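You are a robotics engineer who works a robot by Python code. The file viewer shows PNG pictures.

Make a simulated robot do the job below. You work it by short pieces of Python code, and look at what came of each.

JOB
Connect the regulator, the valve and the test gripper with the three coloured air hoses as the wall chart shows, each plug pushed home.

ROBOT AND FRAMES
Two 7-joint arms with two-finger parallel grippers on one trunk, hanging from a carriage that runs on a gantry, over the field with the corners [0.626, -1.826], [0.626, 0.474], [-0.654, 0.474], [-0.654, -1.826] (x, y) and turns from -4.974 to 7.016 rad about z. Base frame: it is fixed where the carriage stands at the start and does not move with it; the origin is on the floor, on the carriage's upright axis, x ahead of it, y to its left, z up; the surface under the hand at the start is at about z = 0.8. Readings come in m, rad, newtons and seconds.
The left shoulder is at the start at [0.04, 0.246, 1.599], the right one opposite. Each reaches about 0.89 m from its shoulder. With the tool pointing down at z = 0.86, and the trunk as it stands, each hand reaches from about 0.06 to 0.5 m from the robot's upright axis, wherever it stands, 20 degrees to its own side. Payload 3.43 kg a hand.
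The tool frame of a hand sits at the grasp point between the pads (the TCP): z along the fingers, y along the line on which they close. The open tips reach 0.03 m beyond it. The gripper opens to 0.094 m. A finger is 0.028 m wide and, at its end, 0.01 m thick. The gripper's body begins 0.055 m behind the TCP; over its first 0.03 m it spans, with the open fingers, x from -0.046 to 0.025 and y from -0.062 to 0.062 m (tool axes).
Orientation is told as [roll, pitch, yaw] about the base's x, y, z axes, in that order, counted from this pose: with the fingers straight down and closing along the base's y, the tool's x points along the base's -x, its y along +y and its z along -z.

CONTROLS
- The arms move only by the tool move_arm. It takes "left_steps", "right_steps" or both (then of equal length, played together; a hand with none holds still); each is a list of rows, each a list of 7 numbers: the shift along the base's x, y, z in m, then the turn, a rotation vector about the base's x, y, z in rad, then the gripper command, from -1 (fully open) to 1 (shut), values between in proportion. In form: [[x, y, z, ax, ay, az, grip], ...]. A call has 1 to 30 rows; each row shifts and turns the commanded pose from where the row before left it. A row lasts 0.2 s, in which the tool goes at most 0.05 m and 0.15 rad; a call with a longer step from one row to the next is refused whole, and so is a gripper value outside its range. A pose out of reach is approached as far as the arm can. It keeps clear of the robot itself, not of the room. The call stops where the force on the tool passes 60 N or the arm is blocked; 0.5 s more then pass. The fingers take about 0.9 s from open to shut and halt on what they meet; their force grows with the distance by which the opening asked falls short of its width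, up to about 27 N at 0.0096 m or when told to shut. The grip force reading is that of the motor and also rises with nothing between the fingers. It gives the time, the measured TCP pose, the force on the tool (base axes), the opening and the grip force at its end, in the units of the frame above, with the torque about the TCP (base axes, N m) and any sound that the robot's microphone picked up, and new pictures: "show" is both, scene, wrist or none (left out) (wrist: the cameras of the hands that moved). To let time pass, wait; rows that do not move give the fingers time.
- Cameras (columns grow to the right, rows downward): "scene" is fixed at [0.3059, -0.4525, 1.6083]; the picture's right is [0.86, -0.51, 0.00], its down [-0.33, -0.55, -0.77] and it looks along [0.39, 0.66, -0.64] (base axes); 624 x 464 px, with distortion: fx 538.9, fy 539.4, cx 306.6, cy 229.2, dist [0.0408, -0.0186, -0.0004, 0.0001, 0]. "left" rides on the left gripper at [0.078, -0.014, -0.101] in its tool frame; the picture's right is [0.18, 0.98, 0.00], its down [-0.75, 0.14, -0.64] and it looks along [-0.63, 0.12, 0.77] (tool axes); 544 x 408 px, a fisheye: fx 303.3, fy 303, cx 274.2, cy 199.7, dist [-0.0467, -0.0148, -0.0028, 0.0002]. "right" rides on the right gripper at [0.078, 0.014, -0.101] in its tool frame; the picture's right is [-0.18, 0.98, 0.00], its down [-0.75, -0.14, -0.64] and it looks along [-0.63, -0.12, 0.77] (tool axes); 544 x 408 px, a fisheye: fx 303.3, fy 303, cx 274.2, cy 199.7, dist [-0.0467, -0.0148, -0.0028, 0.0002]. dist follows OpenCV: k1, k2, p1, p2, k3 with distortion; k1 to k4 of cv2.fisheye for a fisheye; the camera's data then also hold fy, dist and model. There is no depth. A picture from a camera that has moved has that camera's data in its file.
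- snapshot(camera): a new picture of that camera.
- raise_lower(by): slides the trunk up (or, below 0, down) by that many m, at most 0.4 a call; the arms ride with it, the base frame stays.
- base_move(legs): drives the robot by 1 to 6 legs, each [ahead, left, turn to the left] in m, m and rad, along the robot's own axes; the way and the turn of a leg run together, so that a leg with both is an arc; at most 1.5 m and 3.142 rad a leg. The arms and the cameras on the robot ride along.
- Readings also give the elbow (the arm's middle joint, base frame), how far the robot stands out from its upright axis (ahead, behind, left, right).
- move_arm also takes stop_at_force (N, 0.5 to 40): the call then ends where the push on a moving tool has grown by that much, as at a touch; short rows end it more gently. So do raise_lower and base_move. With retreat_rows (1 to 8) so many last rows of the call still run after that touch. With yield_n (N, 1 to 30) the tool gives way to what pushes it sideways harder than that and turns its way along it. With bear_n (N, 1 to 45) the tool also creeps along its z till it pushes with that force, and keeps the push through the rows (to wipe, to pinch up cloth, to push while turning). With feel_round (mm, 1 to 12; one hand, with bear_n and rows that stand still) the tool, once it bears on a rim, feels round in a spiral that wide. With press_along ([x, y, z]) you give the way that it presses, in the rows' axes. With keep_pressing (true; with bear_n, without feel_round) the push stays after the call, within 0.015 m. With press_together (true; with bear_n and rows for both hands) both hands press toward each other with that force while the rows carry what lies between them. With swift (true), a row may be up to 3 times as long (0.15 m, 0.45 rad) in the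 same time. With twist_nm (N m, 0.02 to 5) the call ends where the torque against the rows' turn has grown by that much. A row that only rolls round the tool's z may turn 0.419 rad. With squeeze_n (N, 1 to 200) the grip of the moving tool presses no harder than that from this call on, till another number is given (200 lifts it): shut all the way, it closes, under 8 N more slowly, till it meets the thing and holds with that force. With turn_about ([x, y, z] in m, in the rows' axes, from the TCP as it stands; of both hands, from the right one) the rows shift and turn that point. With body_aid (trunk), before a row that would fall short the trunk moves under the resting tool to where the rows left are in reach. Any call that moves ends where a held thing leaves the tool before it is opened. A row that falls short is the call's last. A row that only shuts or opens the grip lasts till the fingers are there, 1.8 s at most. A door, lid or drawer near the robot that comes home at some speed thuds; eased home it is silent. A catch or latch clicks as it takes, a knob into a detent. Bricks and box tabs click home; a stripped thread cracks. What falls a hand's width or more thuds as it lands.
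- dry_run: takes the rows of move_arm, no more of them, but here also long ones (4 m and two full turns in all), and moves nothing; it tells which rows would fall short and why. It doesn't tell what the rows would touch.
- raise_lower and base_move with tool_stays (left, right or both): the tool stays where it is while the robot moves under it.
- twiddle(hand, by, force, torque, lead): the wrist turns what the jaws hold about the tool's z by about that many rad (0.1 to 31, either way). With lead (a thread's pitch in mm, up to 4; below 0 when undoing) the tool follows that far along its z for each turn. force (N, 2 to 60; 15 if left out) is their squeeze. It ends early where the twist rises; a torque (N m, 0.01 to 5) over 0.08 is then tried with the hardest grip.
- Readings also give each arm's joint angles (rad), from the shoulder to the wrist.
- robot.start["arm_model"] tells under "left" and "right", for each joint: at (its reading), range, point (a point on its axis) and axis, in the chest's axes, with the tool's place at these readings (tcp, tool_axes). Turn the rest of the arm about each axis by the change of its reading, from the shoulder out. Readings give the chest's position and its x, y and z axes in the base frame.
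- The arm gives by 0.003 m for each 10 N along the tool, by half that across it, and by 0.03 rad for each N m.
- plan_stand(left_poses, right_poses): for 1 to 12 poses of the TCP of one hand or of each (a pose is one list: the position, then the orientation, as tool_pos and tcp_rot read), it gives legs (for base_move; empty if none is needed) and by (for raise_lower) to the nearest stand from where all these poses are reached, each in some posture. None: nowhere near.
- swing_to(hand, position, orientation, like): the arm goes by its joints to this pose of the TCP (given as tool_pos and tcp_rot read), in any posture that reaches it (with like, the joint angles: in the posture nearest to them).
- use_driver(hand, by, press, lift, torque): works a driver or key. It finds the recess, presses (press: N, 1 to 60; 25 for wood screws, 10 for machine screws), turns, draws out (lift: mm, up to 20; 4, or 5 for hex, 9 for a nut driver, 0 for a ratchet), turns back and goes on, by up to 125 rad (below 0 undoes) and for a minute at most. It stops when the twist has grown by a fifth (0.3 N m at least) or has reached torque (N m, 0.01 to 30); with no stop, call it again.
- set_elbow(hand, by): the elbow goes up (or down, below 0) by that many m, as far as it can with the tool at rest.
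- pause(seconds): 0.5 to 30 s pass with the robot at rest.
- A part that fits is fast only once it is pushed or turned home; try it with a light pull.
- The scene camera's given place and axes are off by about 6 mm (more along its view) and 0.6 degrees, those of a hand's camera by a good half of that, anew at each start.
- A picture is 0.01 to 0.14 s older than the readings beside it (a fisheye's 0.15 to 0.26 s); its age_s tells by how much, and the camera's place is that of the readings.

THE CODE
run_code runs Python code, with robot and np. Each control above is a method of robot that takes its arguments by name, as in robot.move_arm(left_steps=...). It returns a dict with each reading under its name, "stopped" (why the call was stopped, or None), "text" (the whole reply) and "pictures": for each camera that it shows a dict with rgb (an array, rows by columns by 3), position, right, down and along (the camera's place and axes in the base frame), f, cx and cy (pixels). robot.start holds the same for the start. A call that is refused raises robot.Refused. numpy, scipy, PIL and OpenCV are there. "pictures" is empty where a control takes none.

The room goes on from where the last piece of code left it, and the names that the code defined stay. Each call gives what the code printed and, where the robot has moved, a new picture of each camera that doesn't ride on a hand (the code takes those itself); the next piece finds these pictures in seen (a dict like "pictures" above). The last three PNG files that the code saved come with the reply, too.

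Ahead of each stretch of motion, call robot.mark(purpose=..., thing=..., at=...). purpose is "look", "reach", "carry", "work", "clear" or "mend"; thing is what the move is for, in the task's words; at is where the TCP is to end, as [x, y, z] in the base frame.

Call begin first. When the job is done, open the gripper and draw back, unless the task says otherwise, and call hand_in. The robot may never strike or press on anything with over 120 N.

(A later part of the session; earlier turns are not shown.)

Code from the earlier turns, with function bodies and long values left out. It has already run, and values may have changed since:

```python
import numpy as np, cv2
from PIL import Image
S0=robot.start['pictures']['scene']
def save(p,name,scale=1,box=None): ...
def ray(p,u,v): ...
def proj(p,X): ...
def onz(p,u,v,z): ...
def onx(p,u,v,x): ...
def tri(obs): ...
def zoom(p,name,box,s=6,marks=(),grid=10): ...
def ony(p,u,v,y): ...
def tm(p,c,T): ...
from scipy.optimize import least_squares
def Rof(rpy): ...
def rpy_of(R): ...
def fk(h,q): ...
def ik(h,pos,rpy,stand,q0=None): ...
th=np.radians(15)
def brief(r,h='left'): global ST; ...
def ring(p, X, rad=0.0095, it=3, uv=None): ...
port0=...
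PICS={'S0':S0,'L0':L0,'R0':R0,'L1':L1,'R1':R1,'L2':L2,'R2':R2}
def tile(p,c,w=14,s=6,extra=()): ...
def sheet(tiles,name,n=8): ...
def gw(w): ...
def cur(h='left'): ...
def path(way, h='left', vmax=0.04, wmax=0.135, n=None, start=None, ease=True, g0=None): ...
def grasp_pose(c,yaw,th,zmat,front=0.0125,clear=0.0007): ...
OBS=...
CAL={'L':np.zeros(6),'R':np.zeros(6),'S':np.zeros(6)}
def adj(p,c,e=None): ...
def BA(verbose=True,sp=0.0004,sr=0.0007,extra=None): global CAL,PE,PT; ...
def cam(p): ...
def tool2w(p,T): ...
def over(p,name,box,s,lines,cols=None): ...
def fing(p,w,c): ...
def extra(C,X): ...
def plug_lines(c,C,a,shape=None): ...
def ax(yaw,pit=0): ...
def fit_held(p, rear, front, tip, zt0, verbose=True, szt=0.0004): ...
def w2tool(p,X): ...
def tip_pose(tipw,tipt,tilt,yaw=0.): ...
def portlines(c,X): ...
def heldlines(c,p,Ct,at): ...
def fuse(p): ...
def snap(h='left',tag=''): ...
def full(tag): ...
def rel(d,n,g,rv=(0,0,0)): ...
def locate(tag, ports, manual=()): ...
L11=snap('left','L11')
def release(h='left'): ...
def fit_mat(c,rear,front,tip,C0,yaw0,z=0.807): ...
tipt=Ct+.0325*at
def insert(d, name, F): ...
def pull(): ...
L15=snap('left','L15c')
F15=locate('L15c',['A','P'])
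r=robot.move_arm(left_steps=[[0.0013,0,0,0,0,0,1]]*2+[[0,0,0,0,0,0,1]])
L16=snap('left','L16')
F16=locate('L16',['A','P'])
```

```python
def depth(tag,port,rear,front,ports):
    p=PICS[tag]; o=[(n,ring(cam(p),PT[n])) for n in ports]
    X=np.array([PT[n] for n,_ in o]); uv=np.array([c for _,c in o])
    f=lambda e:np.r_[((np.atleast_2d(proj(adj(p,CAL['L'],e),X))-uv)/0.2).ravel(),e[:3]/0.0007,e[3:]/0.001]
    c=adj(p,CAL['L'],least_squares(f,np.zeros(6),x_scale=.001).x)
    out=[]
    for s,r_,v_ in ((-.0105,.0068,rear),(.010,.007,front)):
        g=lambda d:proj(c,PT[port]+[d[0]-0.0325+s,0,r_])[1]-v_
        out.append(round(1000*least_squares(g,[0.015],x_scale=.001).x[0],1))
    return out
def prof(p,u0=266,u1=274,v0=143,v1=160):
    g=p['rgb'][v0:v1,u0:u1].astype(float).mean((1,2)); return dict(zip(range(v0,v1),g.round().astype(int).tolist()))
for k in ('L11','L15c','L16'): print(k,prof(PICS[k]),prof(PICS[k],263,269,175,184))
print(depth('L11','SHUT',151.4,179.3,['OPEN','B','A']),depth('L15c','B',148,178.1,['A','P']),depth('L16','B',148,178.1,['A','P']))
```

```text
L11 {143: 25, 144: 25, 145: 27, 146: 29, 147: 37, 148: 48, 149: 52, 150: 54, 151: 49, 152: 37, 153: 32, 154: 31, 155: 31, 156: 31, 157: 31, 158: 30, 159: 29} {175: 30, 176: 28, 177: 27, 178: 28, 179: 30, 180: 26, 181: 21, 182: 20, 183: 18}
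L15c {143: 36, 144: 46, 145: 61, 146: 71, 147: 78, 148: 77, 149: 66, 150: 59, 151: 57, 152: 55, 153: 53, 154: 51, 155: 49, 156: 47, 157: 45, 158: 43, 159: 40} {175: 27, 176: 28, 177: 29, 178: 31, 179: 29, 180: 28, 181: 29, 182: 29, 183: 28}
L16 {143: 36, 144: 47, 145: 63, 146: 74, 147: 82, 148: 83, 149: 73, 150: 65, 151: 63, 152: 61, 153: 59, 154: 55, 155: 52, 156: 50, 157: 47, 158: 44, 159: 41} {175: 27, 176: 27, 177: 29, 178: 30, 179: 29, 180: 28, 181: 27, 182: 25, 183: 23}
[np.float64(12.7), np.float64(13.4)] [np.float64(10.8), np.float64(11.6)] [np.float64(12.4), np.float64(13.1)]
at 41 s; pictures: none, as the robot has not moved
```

```python
r=robot.move_arm(left_steps=[[-0.0075,0,-0.0022,0,0.01,0,1]]*2+[[-0.0045,0,0,0,0,0,1]]+[[0,0,0,0,0,0,1]]*2); brief(r)
L17=snap('left','L17'); F17=locate('L17',['A','P']); print('port-tip',PT['B']-tool2w(F17,tipt)[0])
Image.fromarray(np.hstack([over(p,None,(245,125,295,220),9,[]) for p in (L16,L17)])).save('a.png')
S17=snap('scene'); zoom(S17,'b.png',(130,265,220,400),9)
```

```text
t 42.3 stop None pos [0.7196, 0.1329, 0.874] rot [-0.003, -0.237, 0.005] F [9.0, 0.9, -5.8] T [0.06, 0.04, 0.05] w 0.0127 g 27.0
   | left joints allow a turn about the tool's z of: [5.76, -1.396]
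L17 pose corr [-0.6 -0.1 -1.  -0.2  0.1  0.1] res px [ 0.1 -0.1 -0.1 -0.1]
port-tip [-0.0174 -0.0003  0.0014]
at 42 s; pictures: scene, a.png, b.png
```

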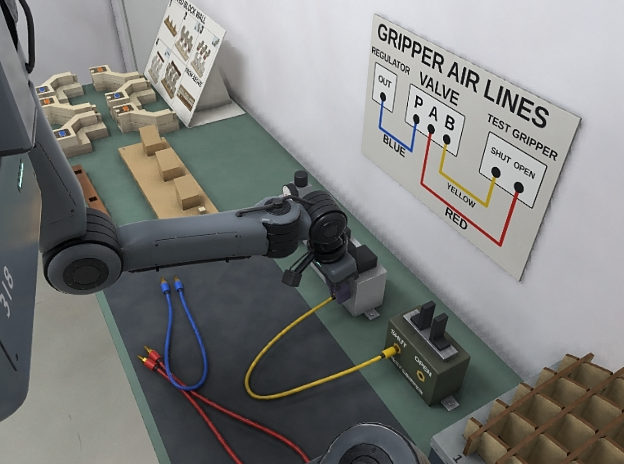

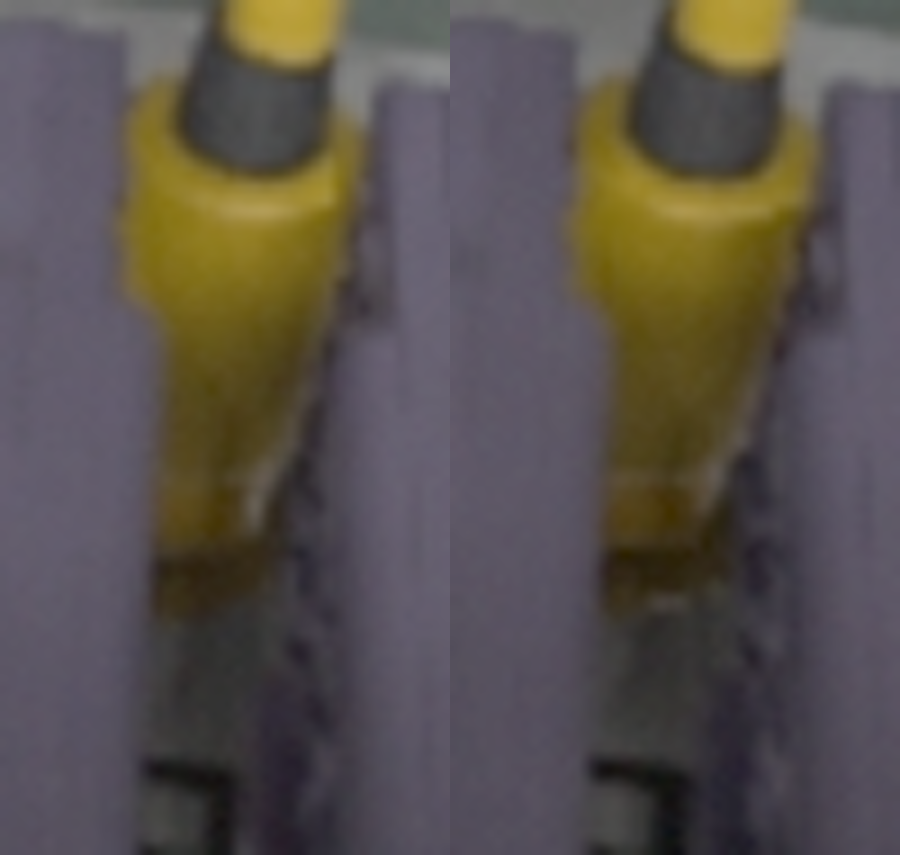

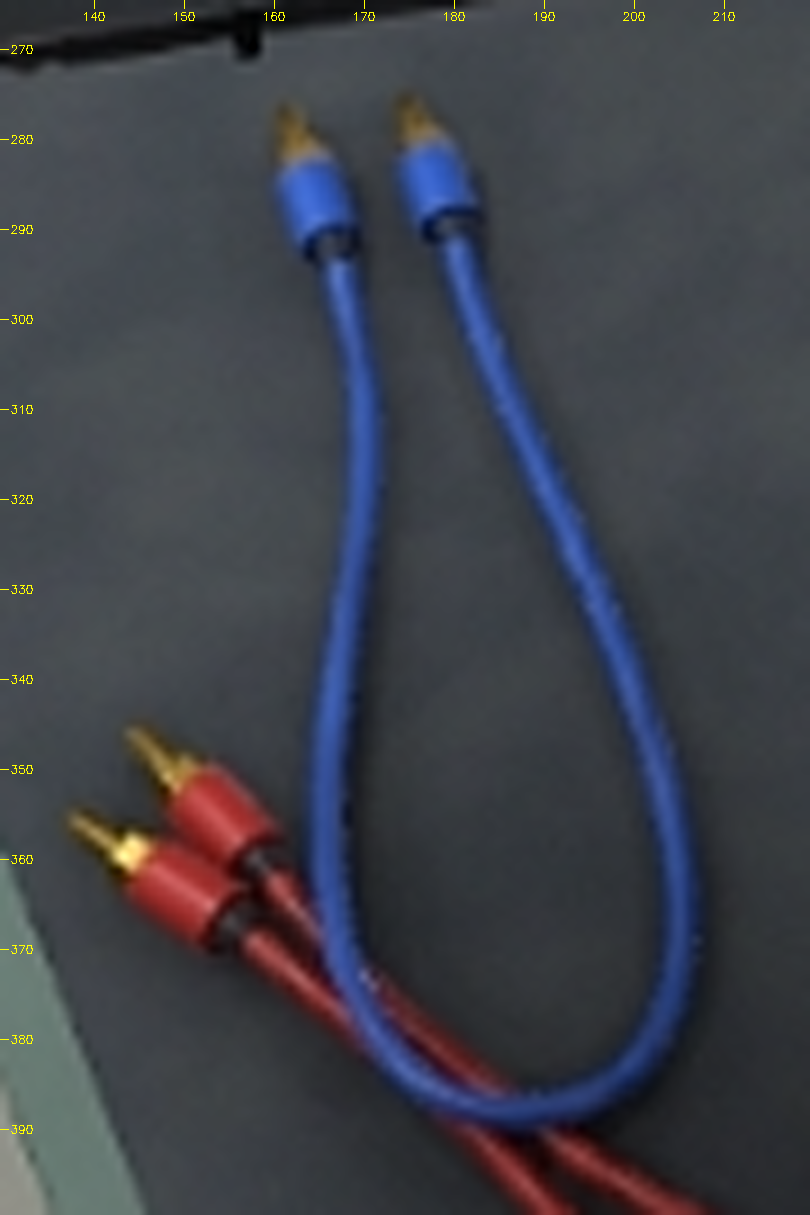

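```python
cS=cam(S0)
b2=onz(cS,178.2,285.2,0.807); b2t=onz(cS,175,275.5,0.807); b2n=onz(cS,179.5,290,0.807); b1=onz(cS,164.8,287,0.807); b1t=onz(cS,161.5,276.8,0.807)
yb2=np.arctan2(*(b2t-b2n)[[1,0]]); print(b2,yb2,b1,np.arctan2(*(b1t-b1)[[1,0]]))
gp,gr=grasp_pose(b2,yb2,th,0.800); zt=Rof(gr)[:,2]
p0,r0=cur()
robot.mark(purpose='clear',thing='yellow plug in valve B',at=(p0+[-0.014,0,0.045]).tolist())
r=robot.move_arm(left_steps=[[0.003,0,0,0,0,0,1],[0,0,0,0,0,0,gw(0.030)]]); brief(r)
p0,r0=cur()
way=[(p0+[-0.012,0,0.035],r0,gw(.030)),([0.61,0.21,0.925],[0,-th,0.6],gw(.028)),(gp-0.06*zt,gr,gw(.022))]
rows=path(way); print(len(rows),robot.dry_run(left_steps=rows)['text'])
robot.mark(purpose='reach',thing='blue hose plug',at=gp.tolist())
r=robot.move_arm(left_steps=rows); brief(r); print(r['left_joint angles'])
L18=snap('left','L18'); S18=snap('scene')
save(L18,'l.png',2)
zoom(L18,'b.png',(230,70,340,160),10)
u2,v2=proj(cS,PT['B']).astype(int)
a=over(S18,None,(u2-25,v2-13,u2+15,v2+19),16,plug_lines(cS,PT['B']+[-.016,0,0],ax(0))[:3]);b=over(S18,None,(u2-25,v2-13,u2+15,v2+19),16,[]); Image.fromarray(np.hstack([a,b])).save('a.png')
```

```text
[0.4729 0.3481 0.807 ] 1.433619769571331 [0.4476 0.3567 0.807 ] 1.4580710500456722
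t 43.2 stop None pos [0.7187, 0.1313, 0.8735] rot [-0.002, -0.226, 0.008] F [-0.3, 0.4, 0.0] T [0.0, -0.01, -0.02] w 0.0296 g 0.1
   | left joints allow a turn about the tool's z of: [5.76, -1.396]
14 every row is in reach
t 46.5 stop None pos [0.4695, 0.3258, 0.8915] rot [0.002, -0.264, 1.424] F [-1.0, 0.1, 0.0] T [0.01, 0.02, -0.02] w 0.0227 g 0.0
   | left joints allow a turn about the tool's z of: [6.283, -0.873]
[-0.553, -0.038, 0.29, 1.988, 0.661, -1.344, 0.712]
at 46 s; pictures: scene, l.png, b.png, a.png
```

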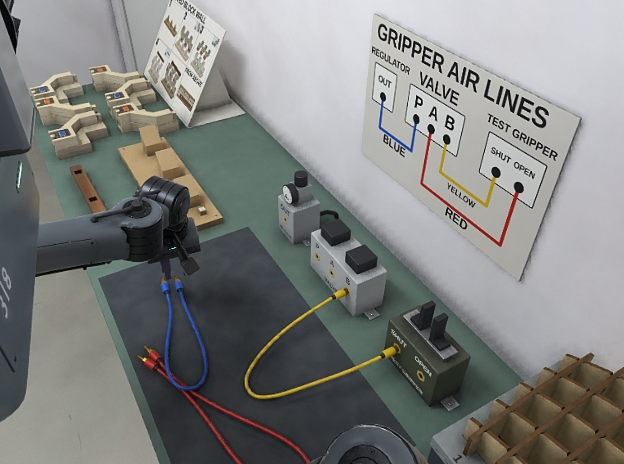

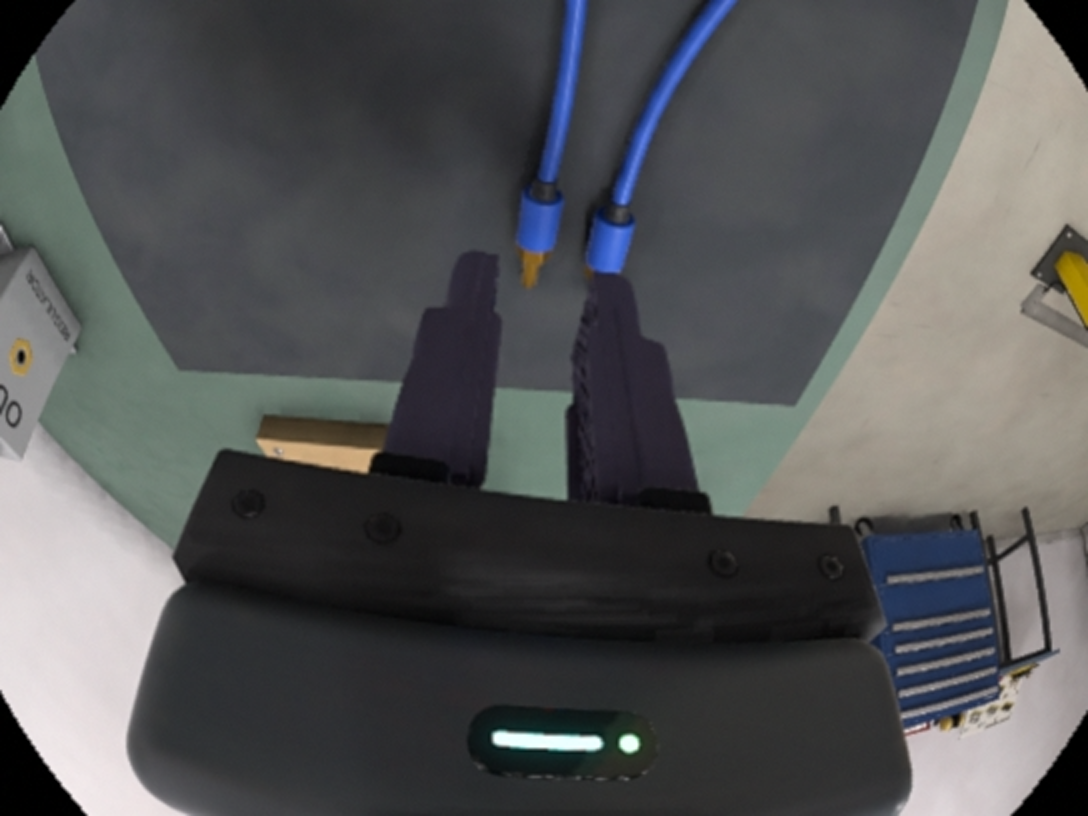

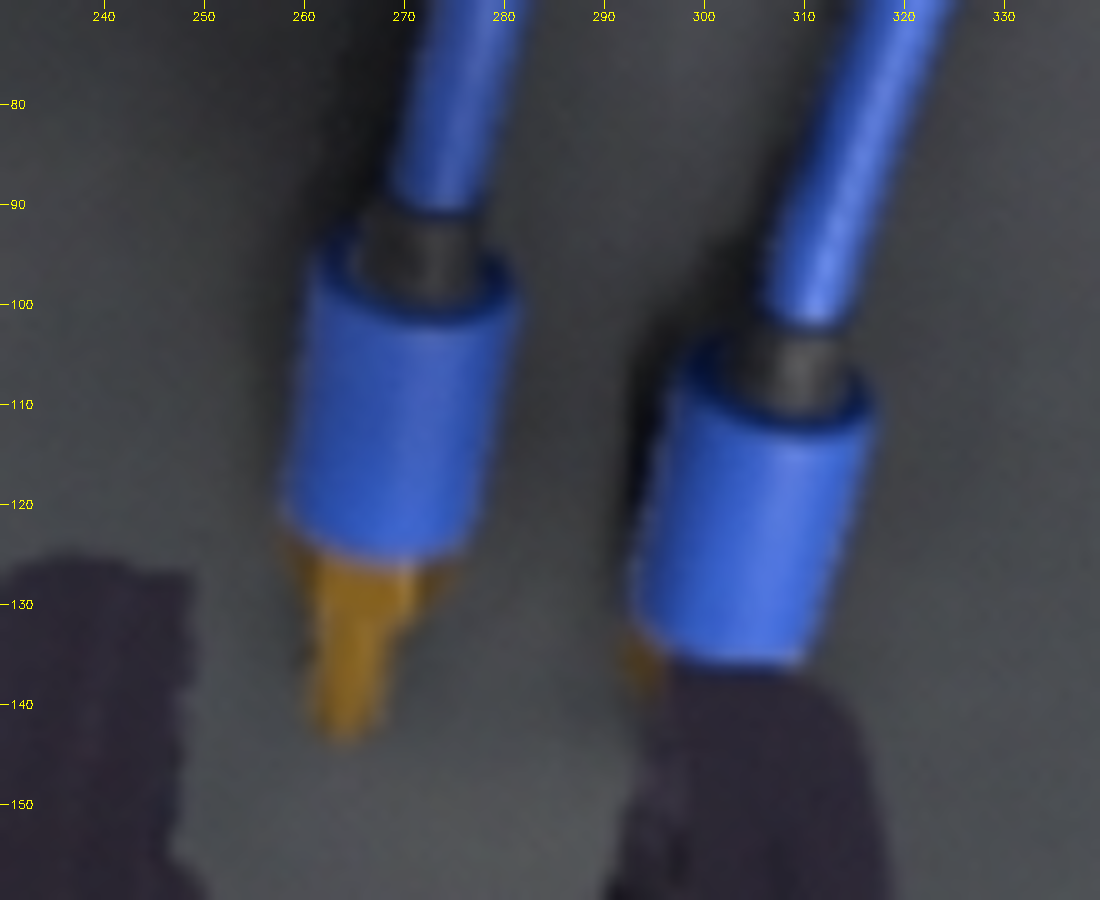

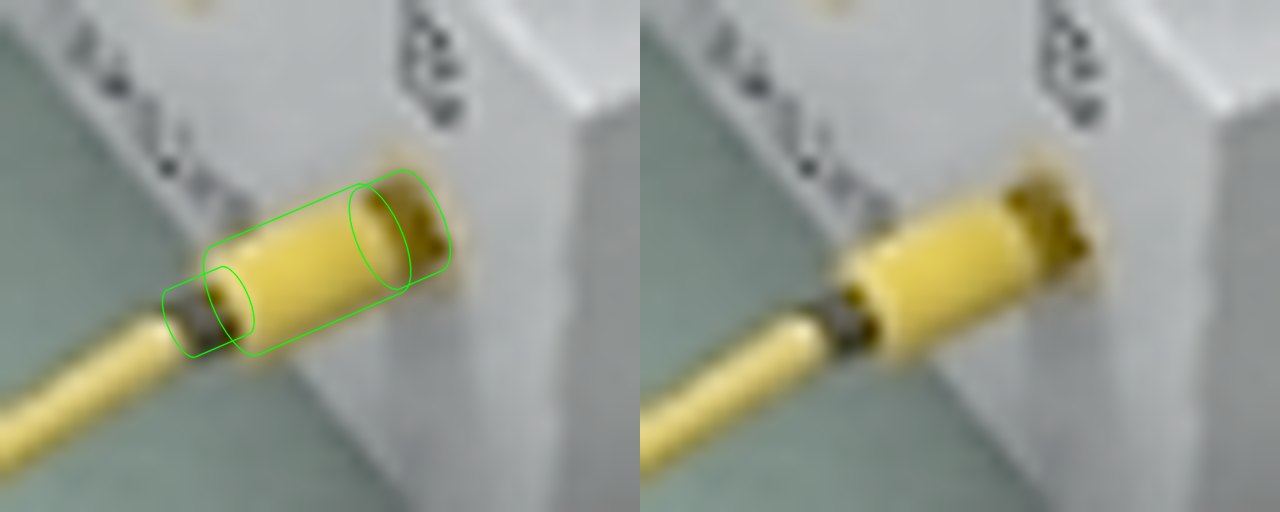

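```python
man=[('OUT',ring(cam(L18),PT['OUT'])),('matFL',np.array([88.6,184.8])),('matNL',np.array([397.8,202.6]))]
sheet([tile(L18,c,w=10,s=10) for n,c in man],'a.png',3)
F18=locate('L18',[],man)
C,yw=fit_mat(F18,(270.8,102.3),(267.2,126),(264,144),b2,yb2)
C1,yw1=fit_mat(F18,(307.6,113),(302,136.7),(296.5,154),b1,yb2)
n=np.array([-np.sin(yw),np.cos(yw),0]); print('lateral',(C1-C)@n,'along',(C1-C)@ax(yw))
over(L18,'b.png',(230,70,340,160),10,plug_lines(F18,C,ax(yw))+plug_lines(F18,C1,ax(yw1)));
```

```text
L18 pose corr [-0.6 -0.5 -0.4 -0.5 -1.1  1.1] res px [-0.7  0.3  0.8  0.1  0.1 -0.7]
C [0.4724 0.3473 1.4704] res [-0.   0.5 -0.1 -0.2  0.1 -0.4]
C [0.4475 0.3552 1.4876] res [-0.2  1.4 -0.  -0.5  0.2 -1.3]
lateral 0.02555349985279608 along 0.005385417941021763
at 46 s; pictures: a.png, b.png
```

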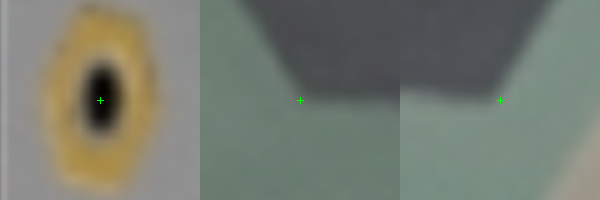

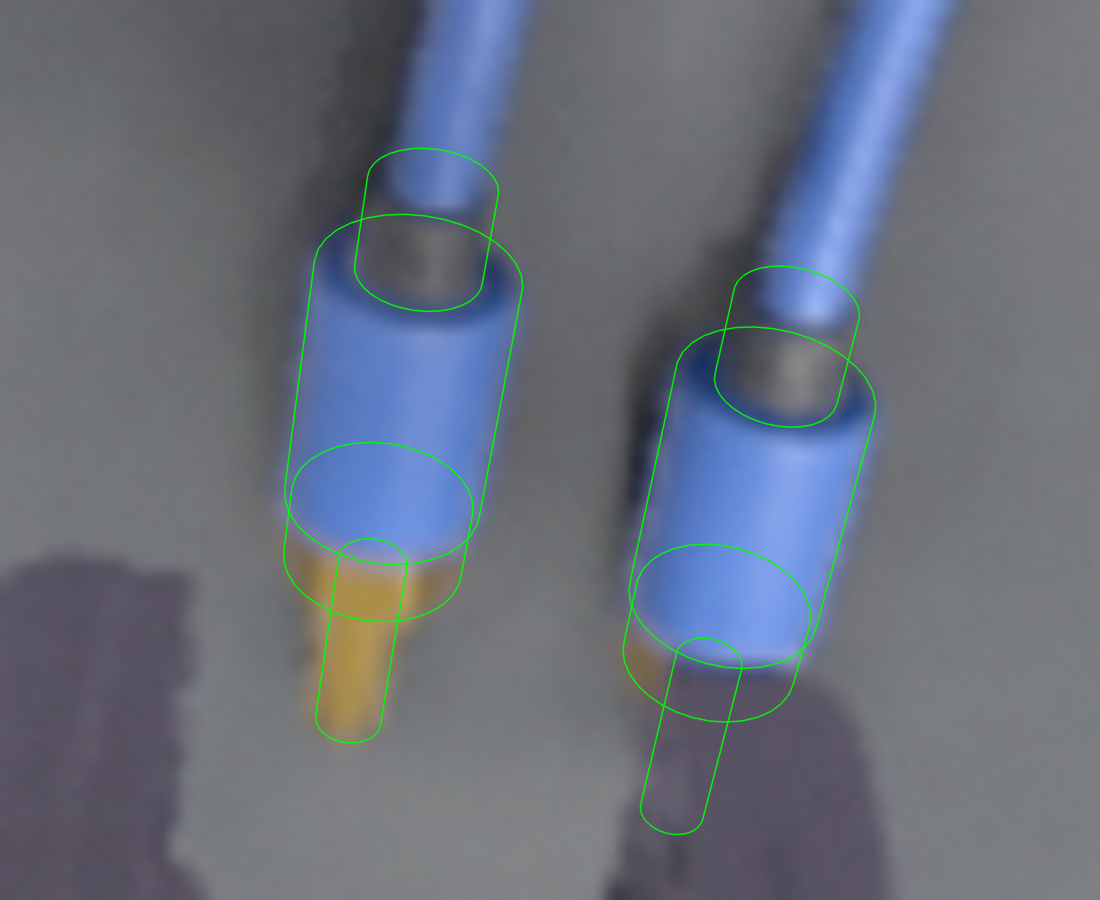

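```python
gp,gr=grasp_pose(C-0.0019*n,yw,th,0.800,front=0.0125,clear=-0.0007); zt=Rof(gr)[:,2]; print(gp)
rows=path([(gp-0.035*zt,gr,gw(0.0195)),(gp-0.019*zt,gr,gw(0.0195))],vmax=0.02,g0=gw(0.0195),start=(F18['tcp'],F18['rpy']))
r=robot.move_arm(left_steps=rows); brief(r)
L19=snap('left','L19')
over(L19,'a.png',(220,90,340,200),9,plug_lines(cam(L19),C,ax(yw))[1:2]+plug_lines(cam(L19),C1,ax(yw1))[1:2])
print(w2tool(L19,C),w2tool(L19,C1))
```

```text
[0.4734 0.3384 0.8319]
t 47.6 stop None pos [0.474, 0.3339, 0.85] rot [0.001, -0.264, 1.472] F [-0.1, 0.1, 0.0] T [-0.01, 0.01, 0.04] w 0.0196 g 0.0
   | left joints allow a turn about the tool's z of: [6.283, -0.349]
[-0.0016  0.0029  0.0454] [-0.0068  0.0285  0.0468]
at 48 s; pictures: scene, a.png
```

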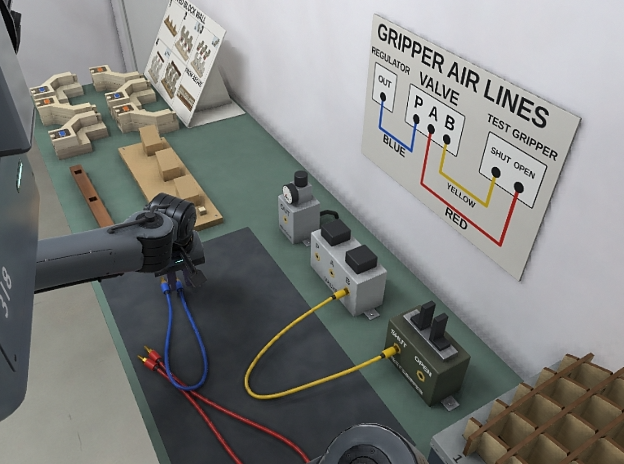

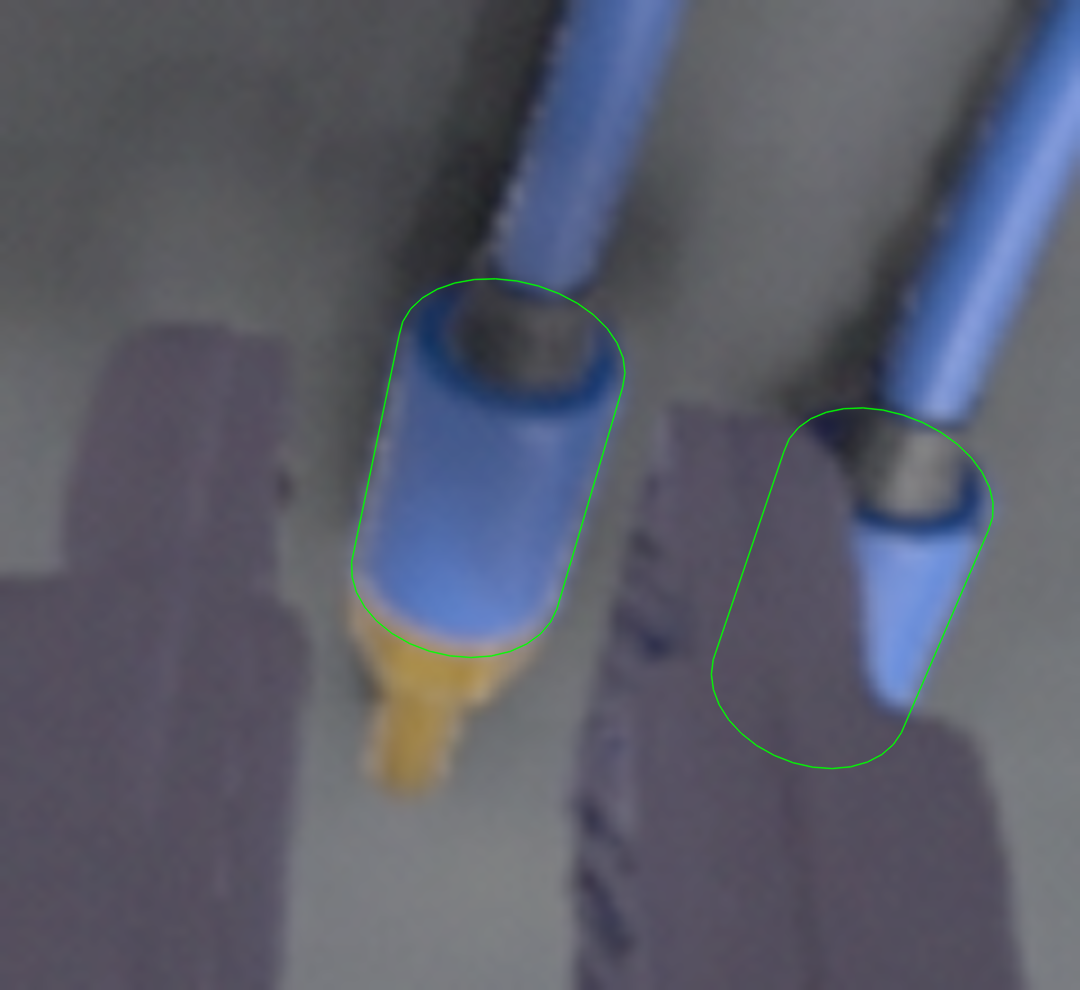

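```python
Rt=Rof(L19['rpy']); d=Rt@(w2tool(L19,C)-np.array([-0.0012,0.0019,0.0262])); print(d)
lat=Rt[:,1]*0.001
rows=[[*(lat+(d-lat)*0.2),0,0,0,gw(0.0195)]]+[[*((d-lat)*0.2),0,0,0,gw(0.0195)]]*4
r=robot.move_arm(left_steps=[[float(x) for x in q] for q in rows],stop_at_force=5); brief(r)
L20=snap('left','L20'); print(w2tool(L20,C))
if w2tool(L20,C)[2]<0.0285:
    r=robot.move_arm(left_steps=[[0,0,0,0,0,0,1]]); brief(r)
L21=snap('left','L21'); print(w2tool(L21,C))
over(L20,'a.png',(220,100,340,210),7,[])
def gz(p,name): zoom(np.clip((p['rgb']/255.)**.6*255,0,255).astype(np.uint8),name,(240,120,300,210),12,grid=5)
gz(L21,'b.png')
```

```text
[-0.0005  0.0054 -0.0184]
t 49.4 stop stopped in row 5 (left hand): the force on the tool changed by as much as was asked; the commanded pose now lies on the row's line, as far along as the tool got pos [0.4735, 0.3398, 0.8328] rot [0.001, -0.264, 1.472] F [-0.4, -0.2, 0.8] T [0.02, -0.02, 0.0] w 0.0196 g 0.1
   | left joints allow a turn about the tool's z of: [6.283, -0.175]
   | stopped in row 5 (left hand): the force on the tool changed by as much as was asked; the commanded pose now lies on the row's line, as far along as the tool got
[-0.0008  0.0017  0.0272]
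t 50.2 stop None pos [0.4736, 0.3399, 0.8328] rot [0.001, -0.264, 1.472] F [-0.6, 0.4, 0.6] T [-0.01, 0.01, 0.03] w 0.0125 g 26.8
   | left joints allow a turn about the tool's z of: [6.283, -0.175]
[-0.0007  0.0018  0.0272]
at 50 s; pictures: scene, a.png, b.png
```

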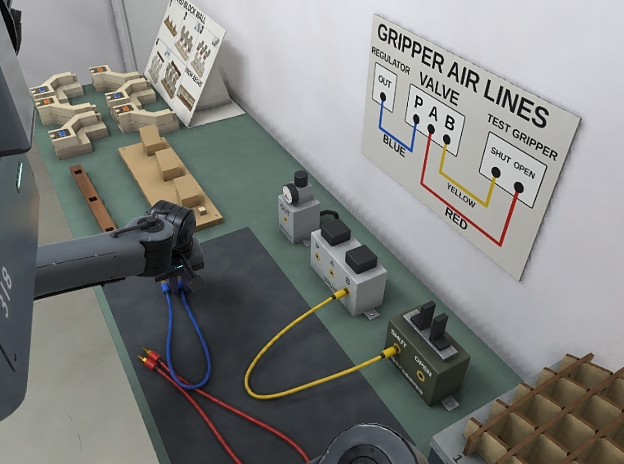

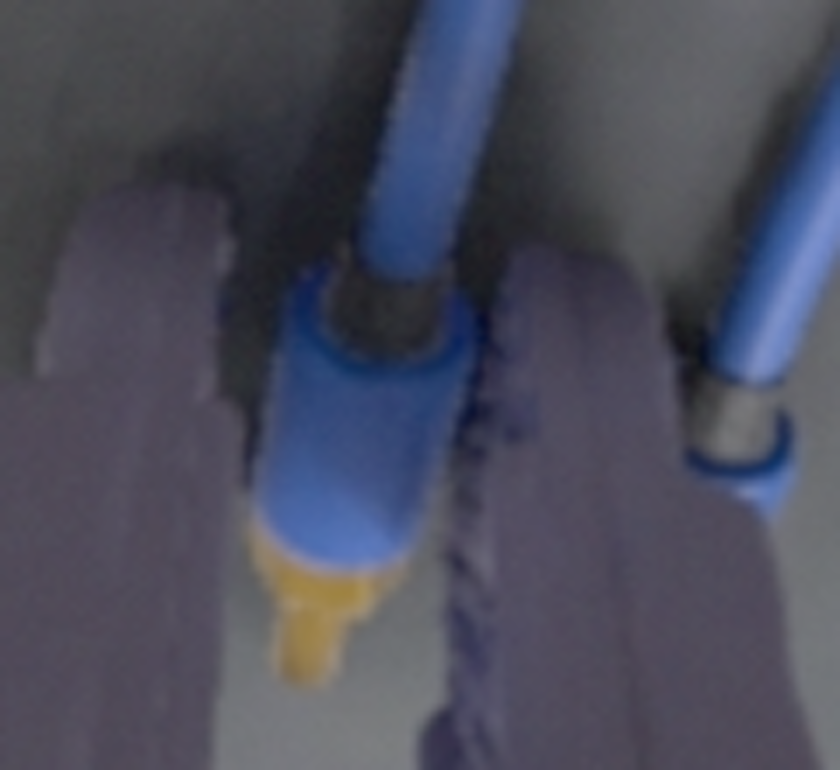

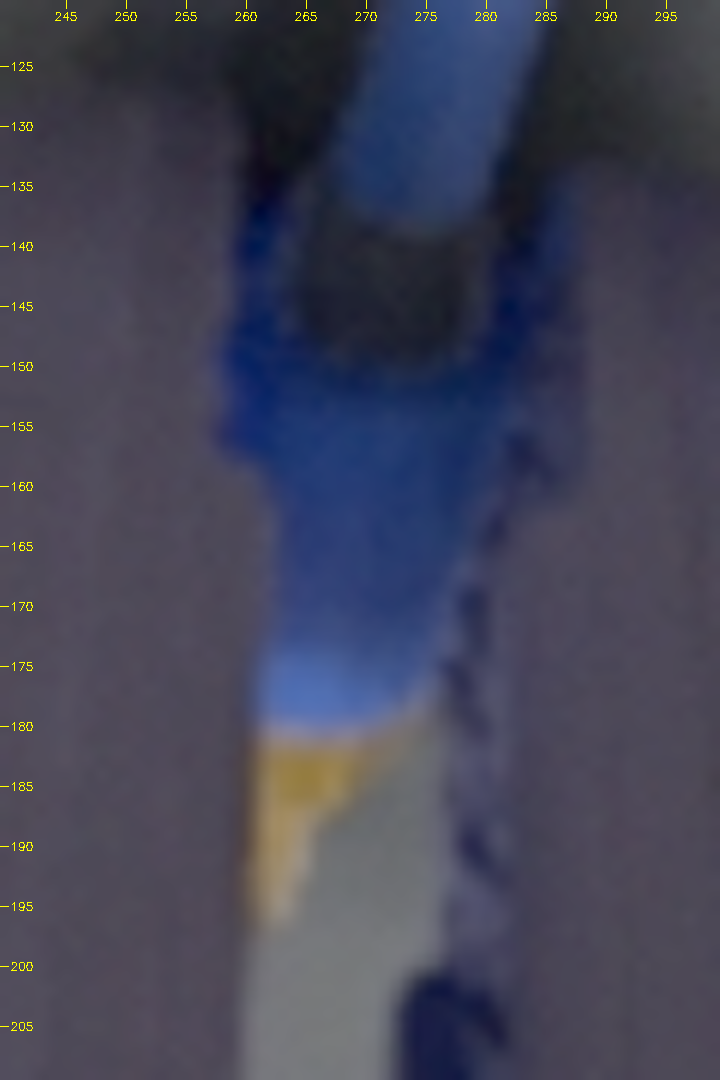

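```python
Ct,at=fit_held(L21,(271,153.6),(266,180.7),(261,197.3),0.0270)
tipt=Ct+.0325*at; tilt=np.arctan2(at[2],-at[0])
pA,rA=tip_pose(PT['P']+[-.008,0,0.0003],tipt,tilt); print(pA,rA)
p0,r0=L21['tcp'],L21['rpy']
way=[(p0+[0.006,0.006,0.03],r0+[0,0,-0.02],1),([0.575,0.345,0.895],[0,-tilt,1.03],1),([0.645,0.29,0.89],[0,-tilt,0.42],1),(pA+[-0.016,0.002,0.002],rA+[0,0,.03],1),(pA,rA,1)]
rows=path(way,vmax=0.028,wmax=0.12,start=(p0,r0)); print(len(rows))
robot.mark(purpose='carry',thing='blue hose plug to valve P',at=(pA+[0.023,0,0]).tolist())
r=robot.move_arm(left_steps=rows); brief(r)
L22=snap('left','L22'); S22=snap('scene')
F22=locate('L22',['A','OUT'])
print('port-tip',PT['P']-tool2w(F22,tipt)[0],'axis',Rof(F22['rpy'])@at)
def check(F,L,S,port):
    a=over(L,None,(240,120,300,230),9,heldlines(F,F,Ct,at)+portlines(F,PT[port])); b=over(L,None,(240,120,300,230),9,[]); Image.fromarray(np.hstack([a,b])).save('a.png')
    u2,v2=proj(cS,PT[port]).astype(int)
    a=over(S,None,(u2-30,v2-18,u2+15,v2+22),14,heldlines(cS,F,Ct,at)[3:]+portlines(cS,PT[port])[:1]);b=over(S,None,(u2-30,v2-18,u2+15,v2+22),14,[]); Image.fromarray(np.hstack([a,b])).save('b.png')
check(F22,L22,S22,'P'); save(L22,'l.png',1.5)
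```

```text
Ct [-0.0012  0.0007  0.027 ] tilt 14.3 res [ 0.4  0.3 -0.9 -0.6 -1.2  0.2 -0.1  1.3] tip [-0.0327  0.0007  0.035 ]
[0.6931 0.2445 0.8748] [ 0.     -0.2497  0.    ]
16
t 53.9 stop None pos [0.6936, 0.2447, 0.8756] rot [-0.003, -0.248, 0.004] F [-0.3, -0.4, -0.6] T [0.02, -0.03, 0.02] w 0.0125 g 26.7
   | left joints allow a turn about the tool's z of: [4.887, -1.396]
L22 pose corr [-1.7  0.2 -1.   0.8  0.2 -0.2] res px [-0.  -0.7  0.3  0.3]
port-tip [ 0.0096  0.0004 -0.0002] axis [ 1.      0.0026 -0.002 ]
at 54 s; pictures: scene, a.png, b.png, l.png
```

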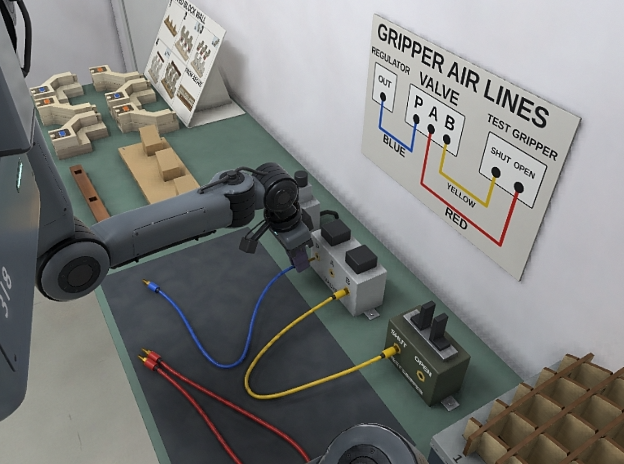

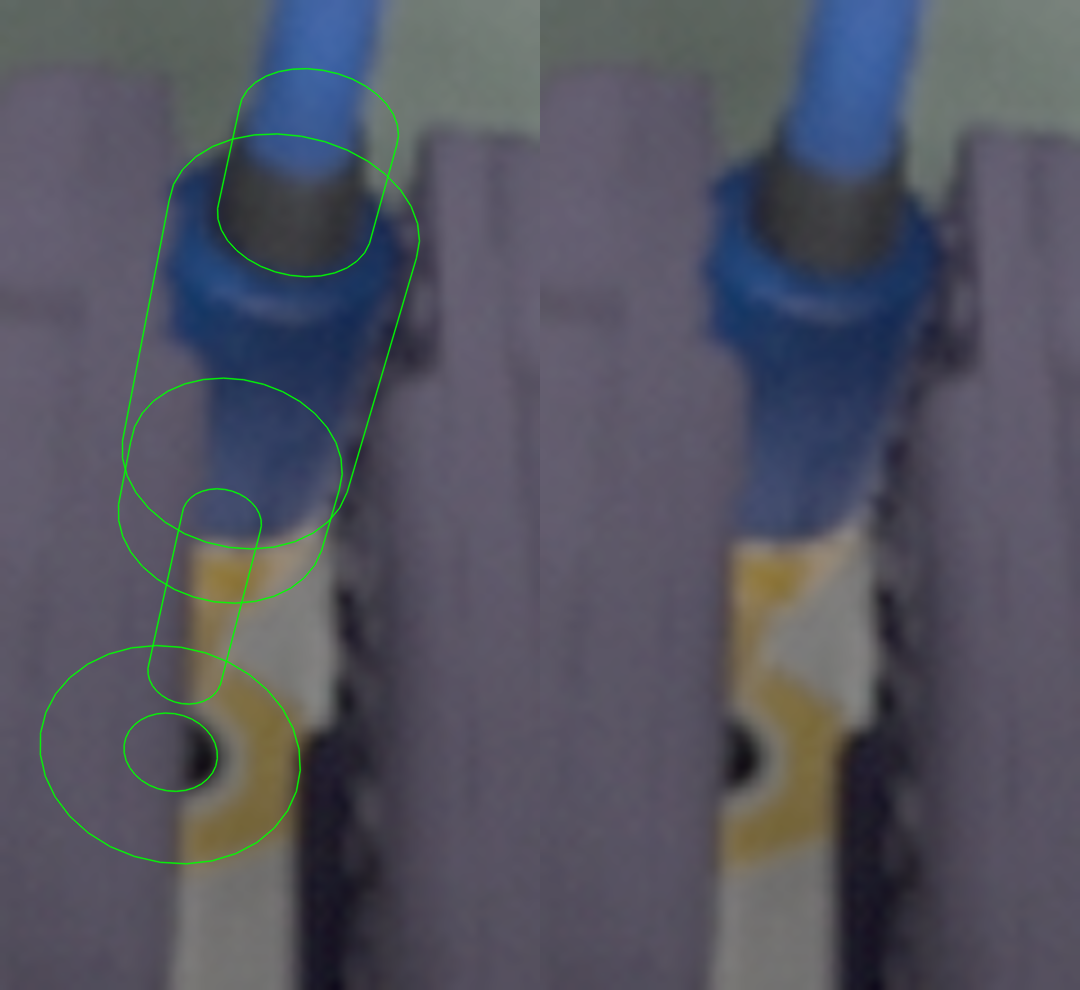

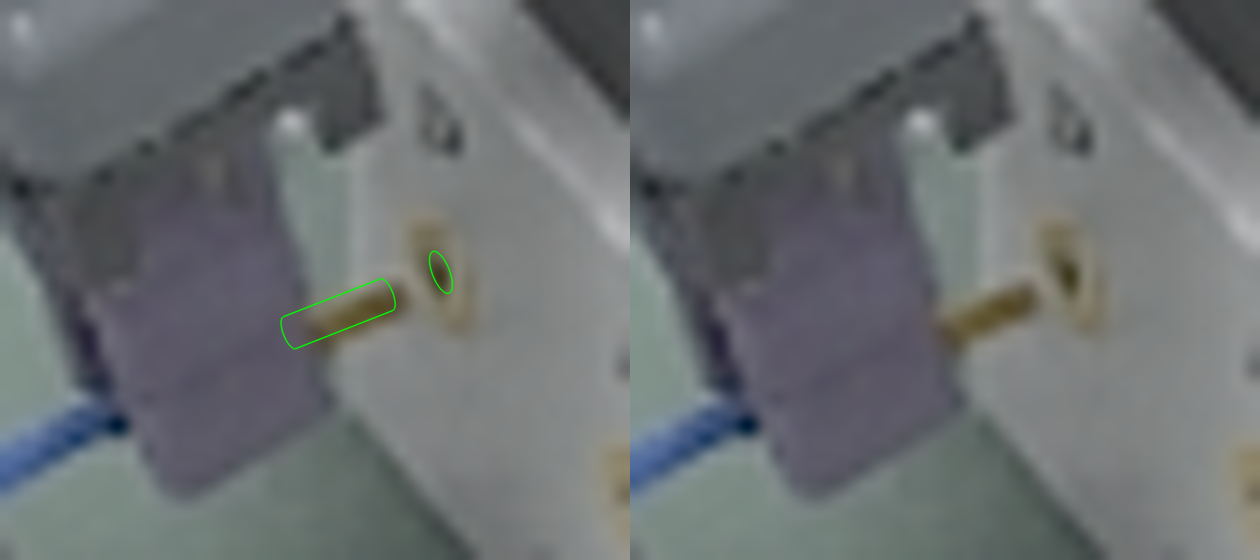

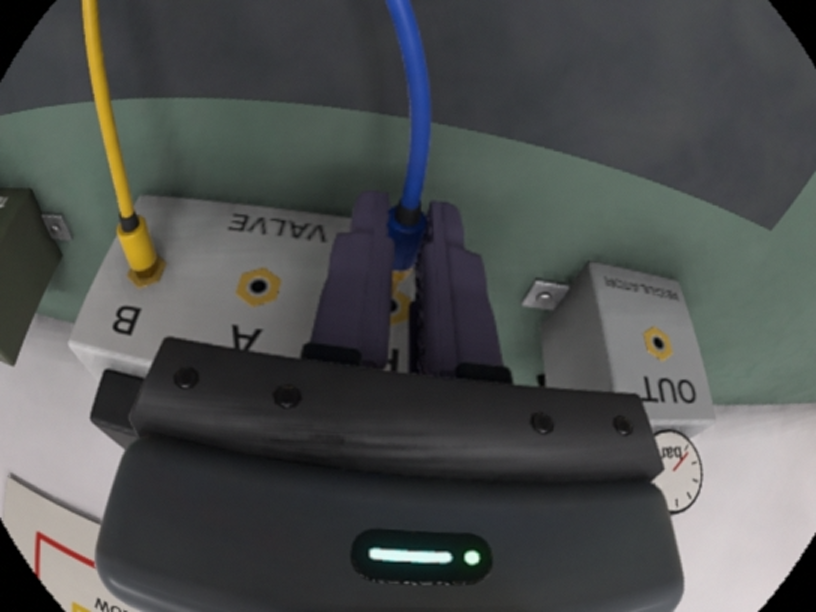

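```python
drop={'L15','L15b','L15c','L16','L17'}
OBS[:]=[o for o in OBS if o[0] not in drop]
OBS.append(('L22','matFL',np.array([513.3,153])))
sheet([tile(L22,(513.3,153),w=10,s=10),tile(L22,ring(cam(L22),PT['OUT']),w=10,s=10)],'c.png',2)
BA(verbose=False,extra=extra,sp=0.0005,sr=0.0008); cS=cam(S0)
print(CAL['L']*1000,PE['L22']*1000)
for k in port0: print(k,PT[k])
F22=full('L22')
def edges(p,u0,u1,v0,v1,ch):
    im=p['rgb'][v0:v1,u0:u1].astype(float).mean(1); g=im@np.array(ch,float); return dict(zip(range(v0,v1),g.round().astype(int).tolist()))
for p in (L21,L22):
    print('front',edges(p,263,268,176,185,(-1,0,1))); print('neck',edges(p,270,276,146,158,(-1,0,1))); print('hose',edges(p,272,277,135,143,(-1,0,1))); print('tip',edges(p,261,264,190,202,(1,0,-1)))
print('port-tip',PT['P']-tool2w(F22,tipt)[0])
check(F22,L22,S22,'P')
```

```text
[ 2.7497 -0.0389 -7.6658 -8.4244 -2.3693  3.1208] [-1.3441  0.1817 -0.8785  0.3571  0.209  -0.086 ]
OUT [0.7415 0.3843 0.8497]
P [0.7415 0.2451 0.8493]
A [0.7414 0.189  0.8494]
B [0.7415 0.1331 0.8492]
SHUT [ 0.741  -0.0239  0.8493]
OPEN [ 0.7411 -0.0883  0.8493]
front {176: 94, 177: 100, 178: 101, 179: 87, 180: 54, 181: 6, 182: -40, 183: -67, 184: -76}
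neck {146: 8, 147: 9, 148: 10, 149: 14, 150: 21, 151: 29, 152: 37, 153: 43, 154: 48, 155: 52, 156: 55, 157: 56}
hose {135: 40, 136: 37, 137: 32, 138: 22, 139: 12, 140: 8, 141: 6, 142: 7}
tip {190: 52, 191: 48, 192: 44, 193: 39, 194: 33, 195: 25, 196: 16, 197: 7, 198: 0, 199: -4, 200: -5, 201: -5}
front {176: 34, 177: 33, 178: 30, 179: 18, 180: -3, 181: -30, 182: -54, 183: -68, 184: -70}
neck {146: 2, 147: 2, 148: 4, 149: 11, 150: 23, 151: 36, 152: 44, 153: 45, 154: 40, 155: 36, 156: 33, 157: 34}
hose {135: 78, 136: 75, 137: 68, 138: 54, 139: 34, 140: 16, 141: 6, 142: 3}
tip {190: 37, 191: 35, 192: 33, 193: 32, 194: 31, 195: 30, 196: 28, 197: 24, 198: 17, 199: 9, 200: 3, 201: 0}
port-tip [0.0093 0.0003 0.0003]
at 54 s; pictures: c.png, a.png, b.png
```

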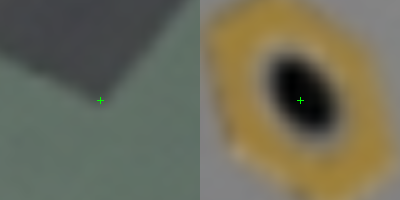

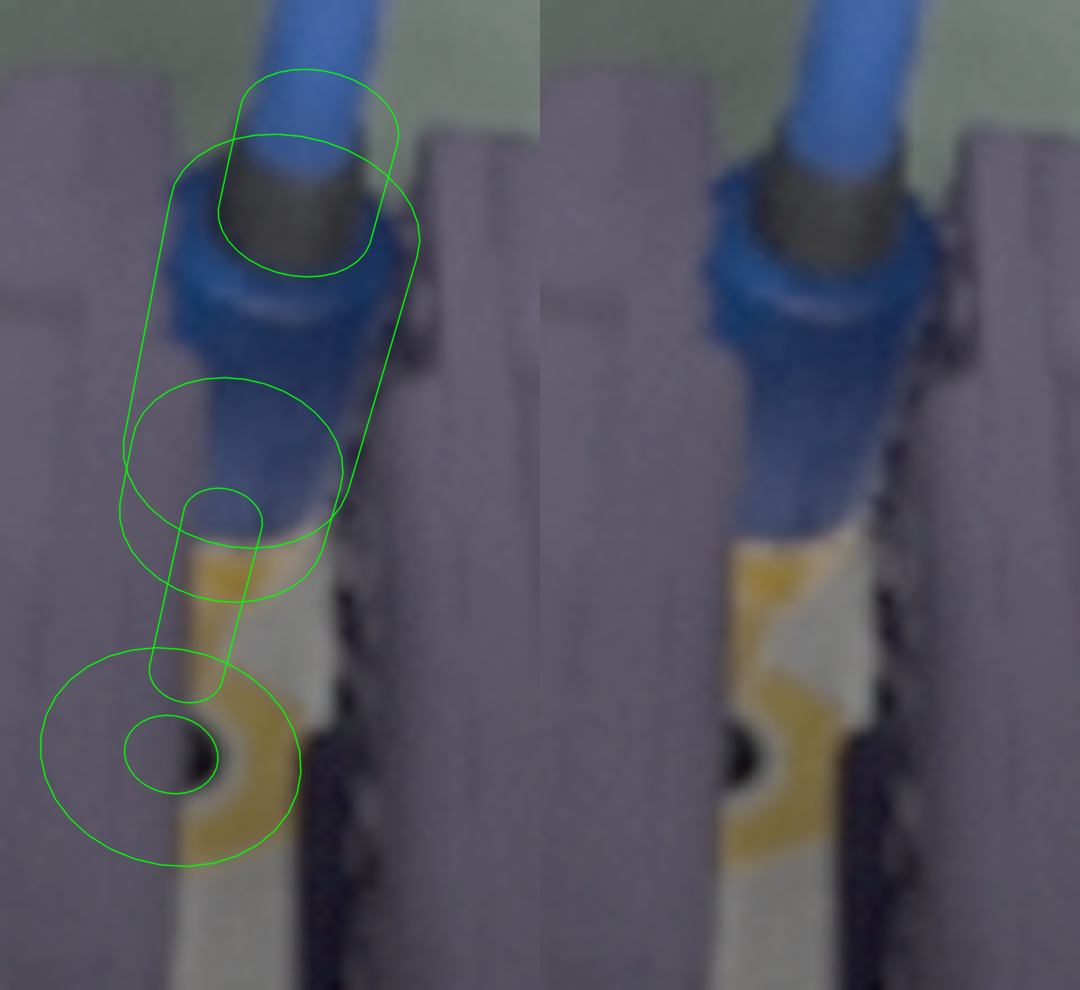

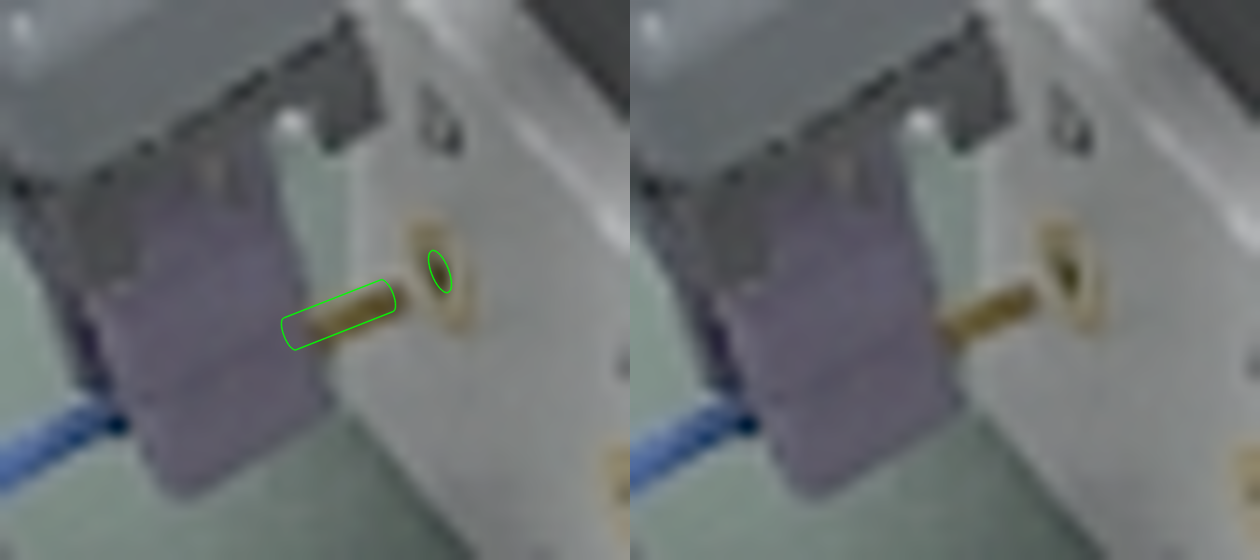

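```python
def insert(d,name,F,L=0.0285):
    robot.mark(purpose='work',thing='push plug home in '+name,at=(F['tcp']+d+[0.016,0,0]).tolist())
    rows=[[d[0]/3,d[1]*.7,d[2]*.7,0,0,0,1],[d[0]/3,d[1]*.3,d[2]*.3,0,0,0,1],[d[0]/3,0,0,0,0,0,1]]
    rows+=[[L/10,0,0,0,0,0,1]]+[[L/10,0,0.0003,0,-0.003,0,1]]*9+[[0,0,0,0,0,0,1]]
    r=robot.move_arm(left_steps=[[float(x) for x in q] for q in rows],stop_at_force=28); brief(r); return r
r=insert(np.array([0.0088,0.0,0.0005]),'valve P',F22)
L23=snap('left','L23'); F23=locate('L23',['A','OUT']); print('port-tip',PT['P']-tool2w(F23,tipt)[0])
Image.fromarray(np.hstack([over(p,None,(245,125,295,220),9,[]) for p in (L16,L22,L23)])).save('a.png')
```

```text
t 56.8 stop None pos [0.7153, 0.245, 0.8761] rot [0.002, -0.242, 0.004] F [-24.0, 1.4, 8.9] T [0.05, 0.44, 0.03] w 0.0125 g 27.0
   | left joints allow a turn about the tool's z of: [4.887, -1.571]
   | heard: snap
L23 pose corr [-0.1  0.2 -0.6  0.1  0.  -0.1] res px [ 0.1 -0.1 -0.1  0. ]
port-tip [-0.014  -0.0007 -0.0002]
at 57 s; pictures: scene, a.png
```

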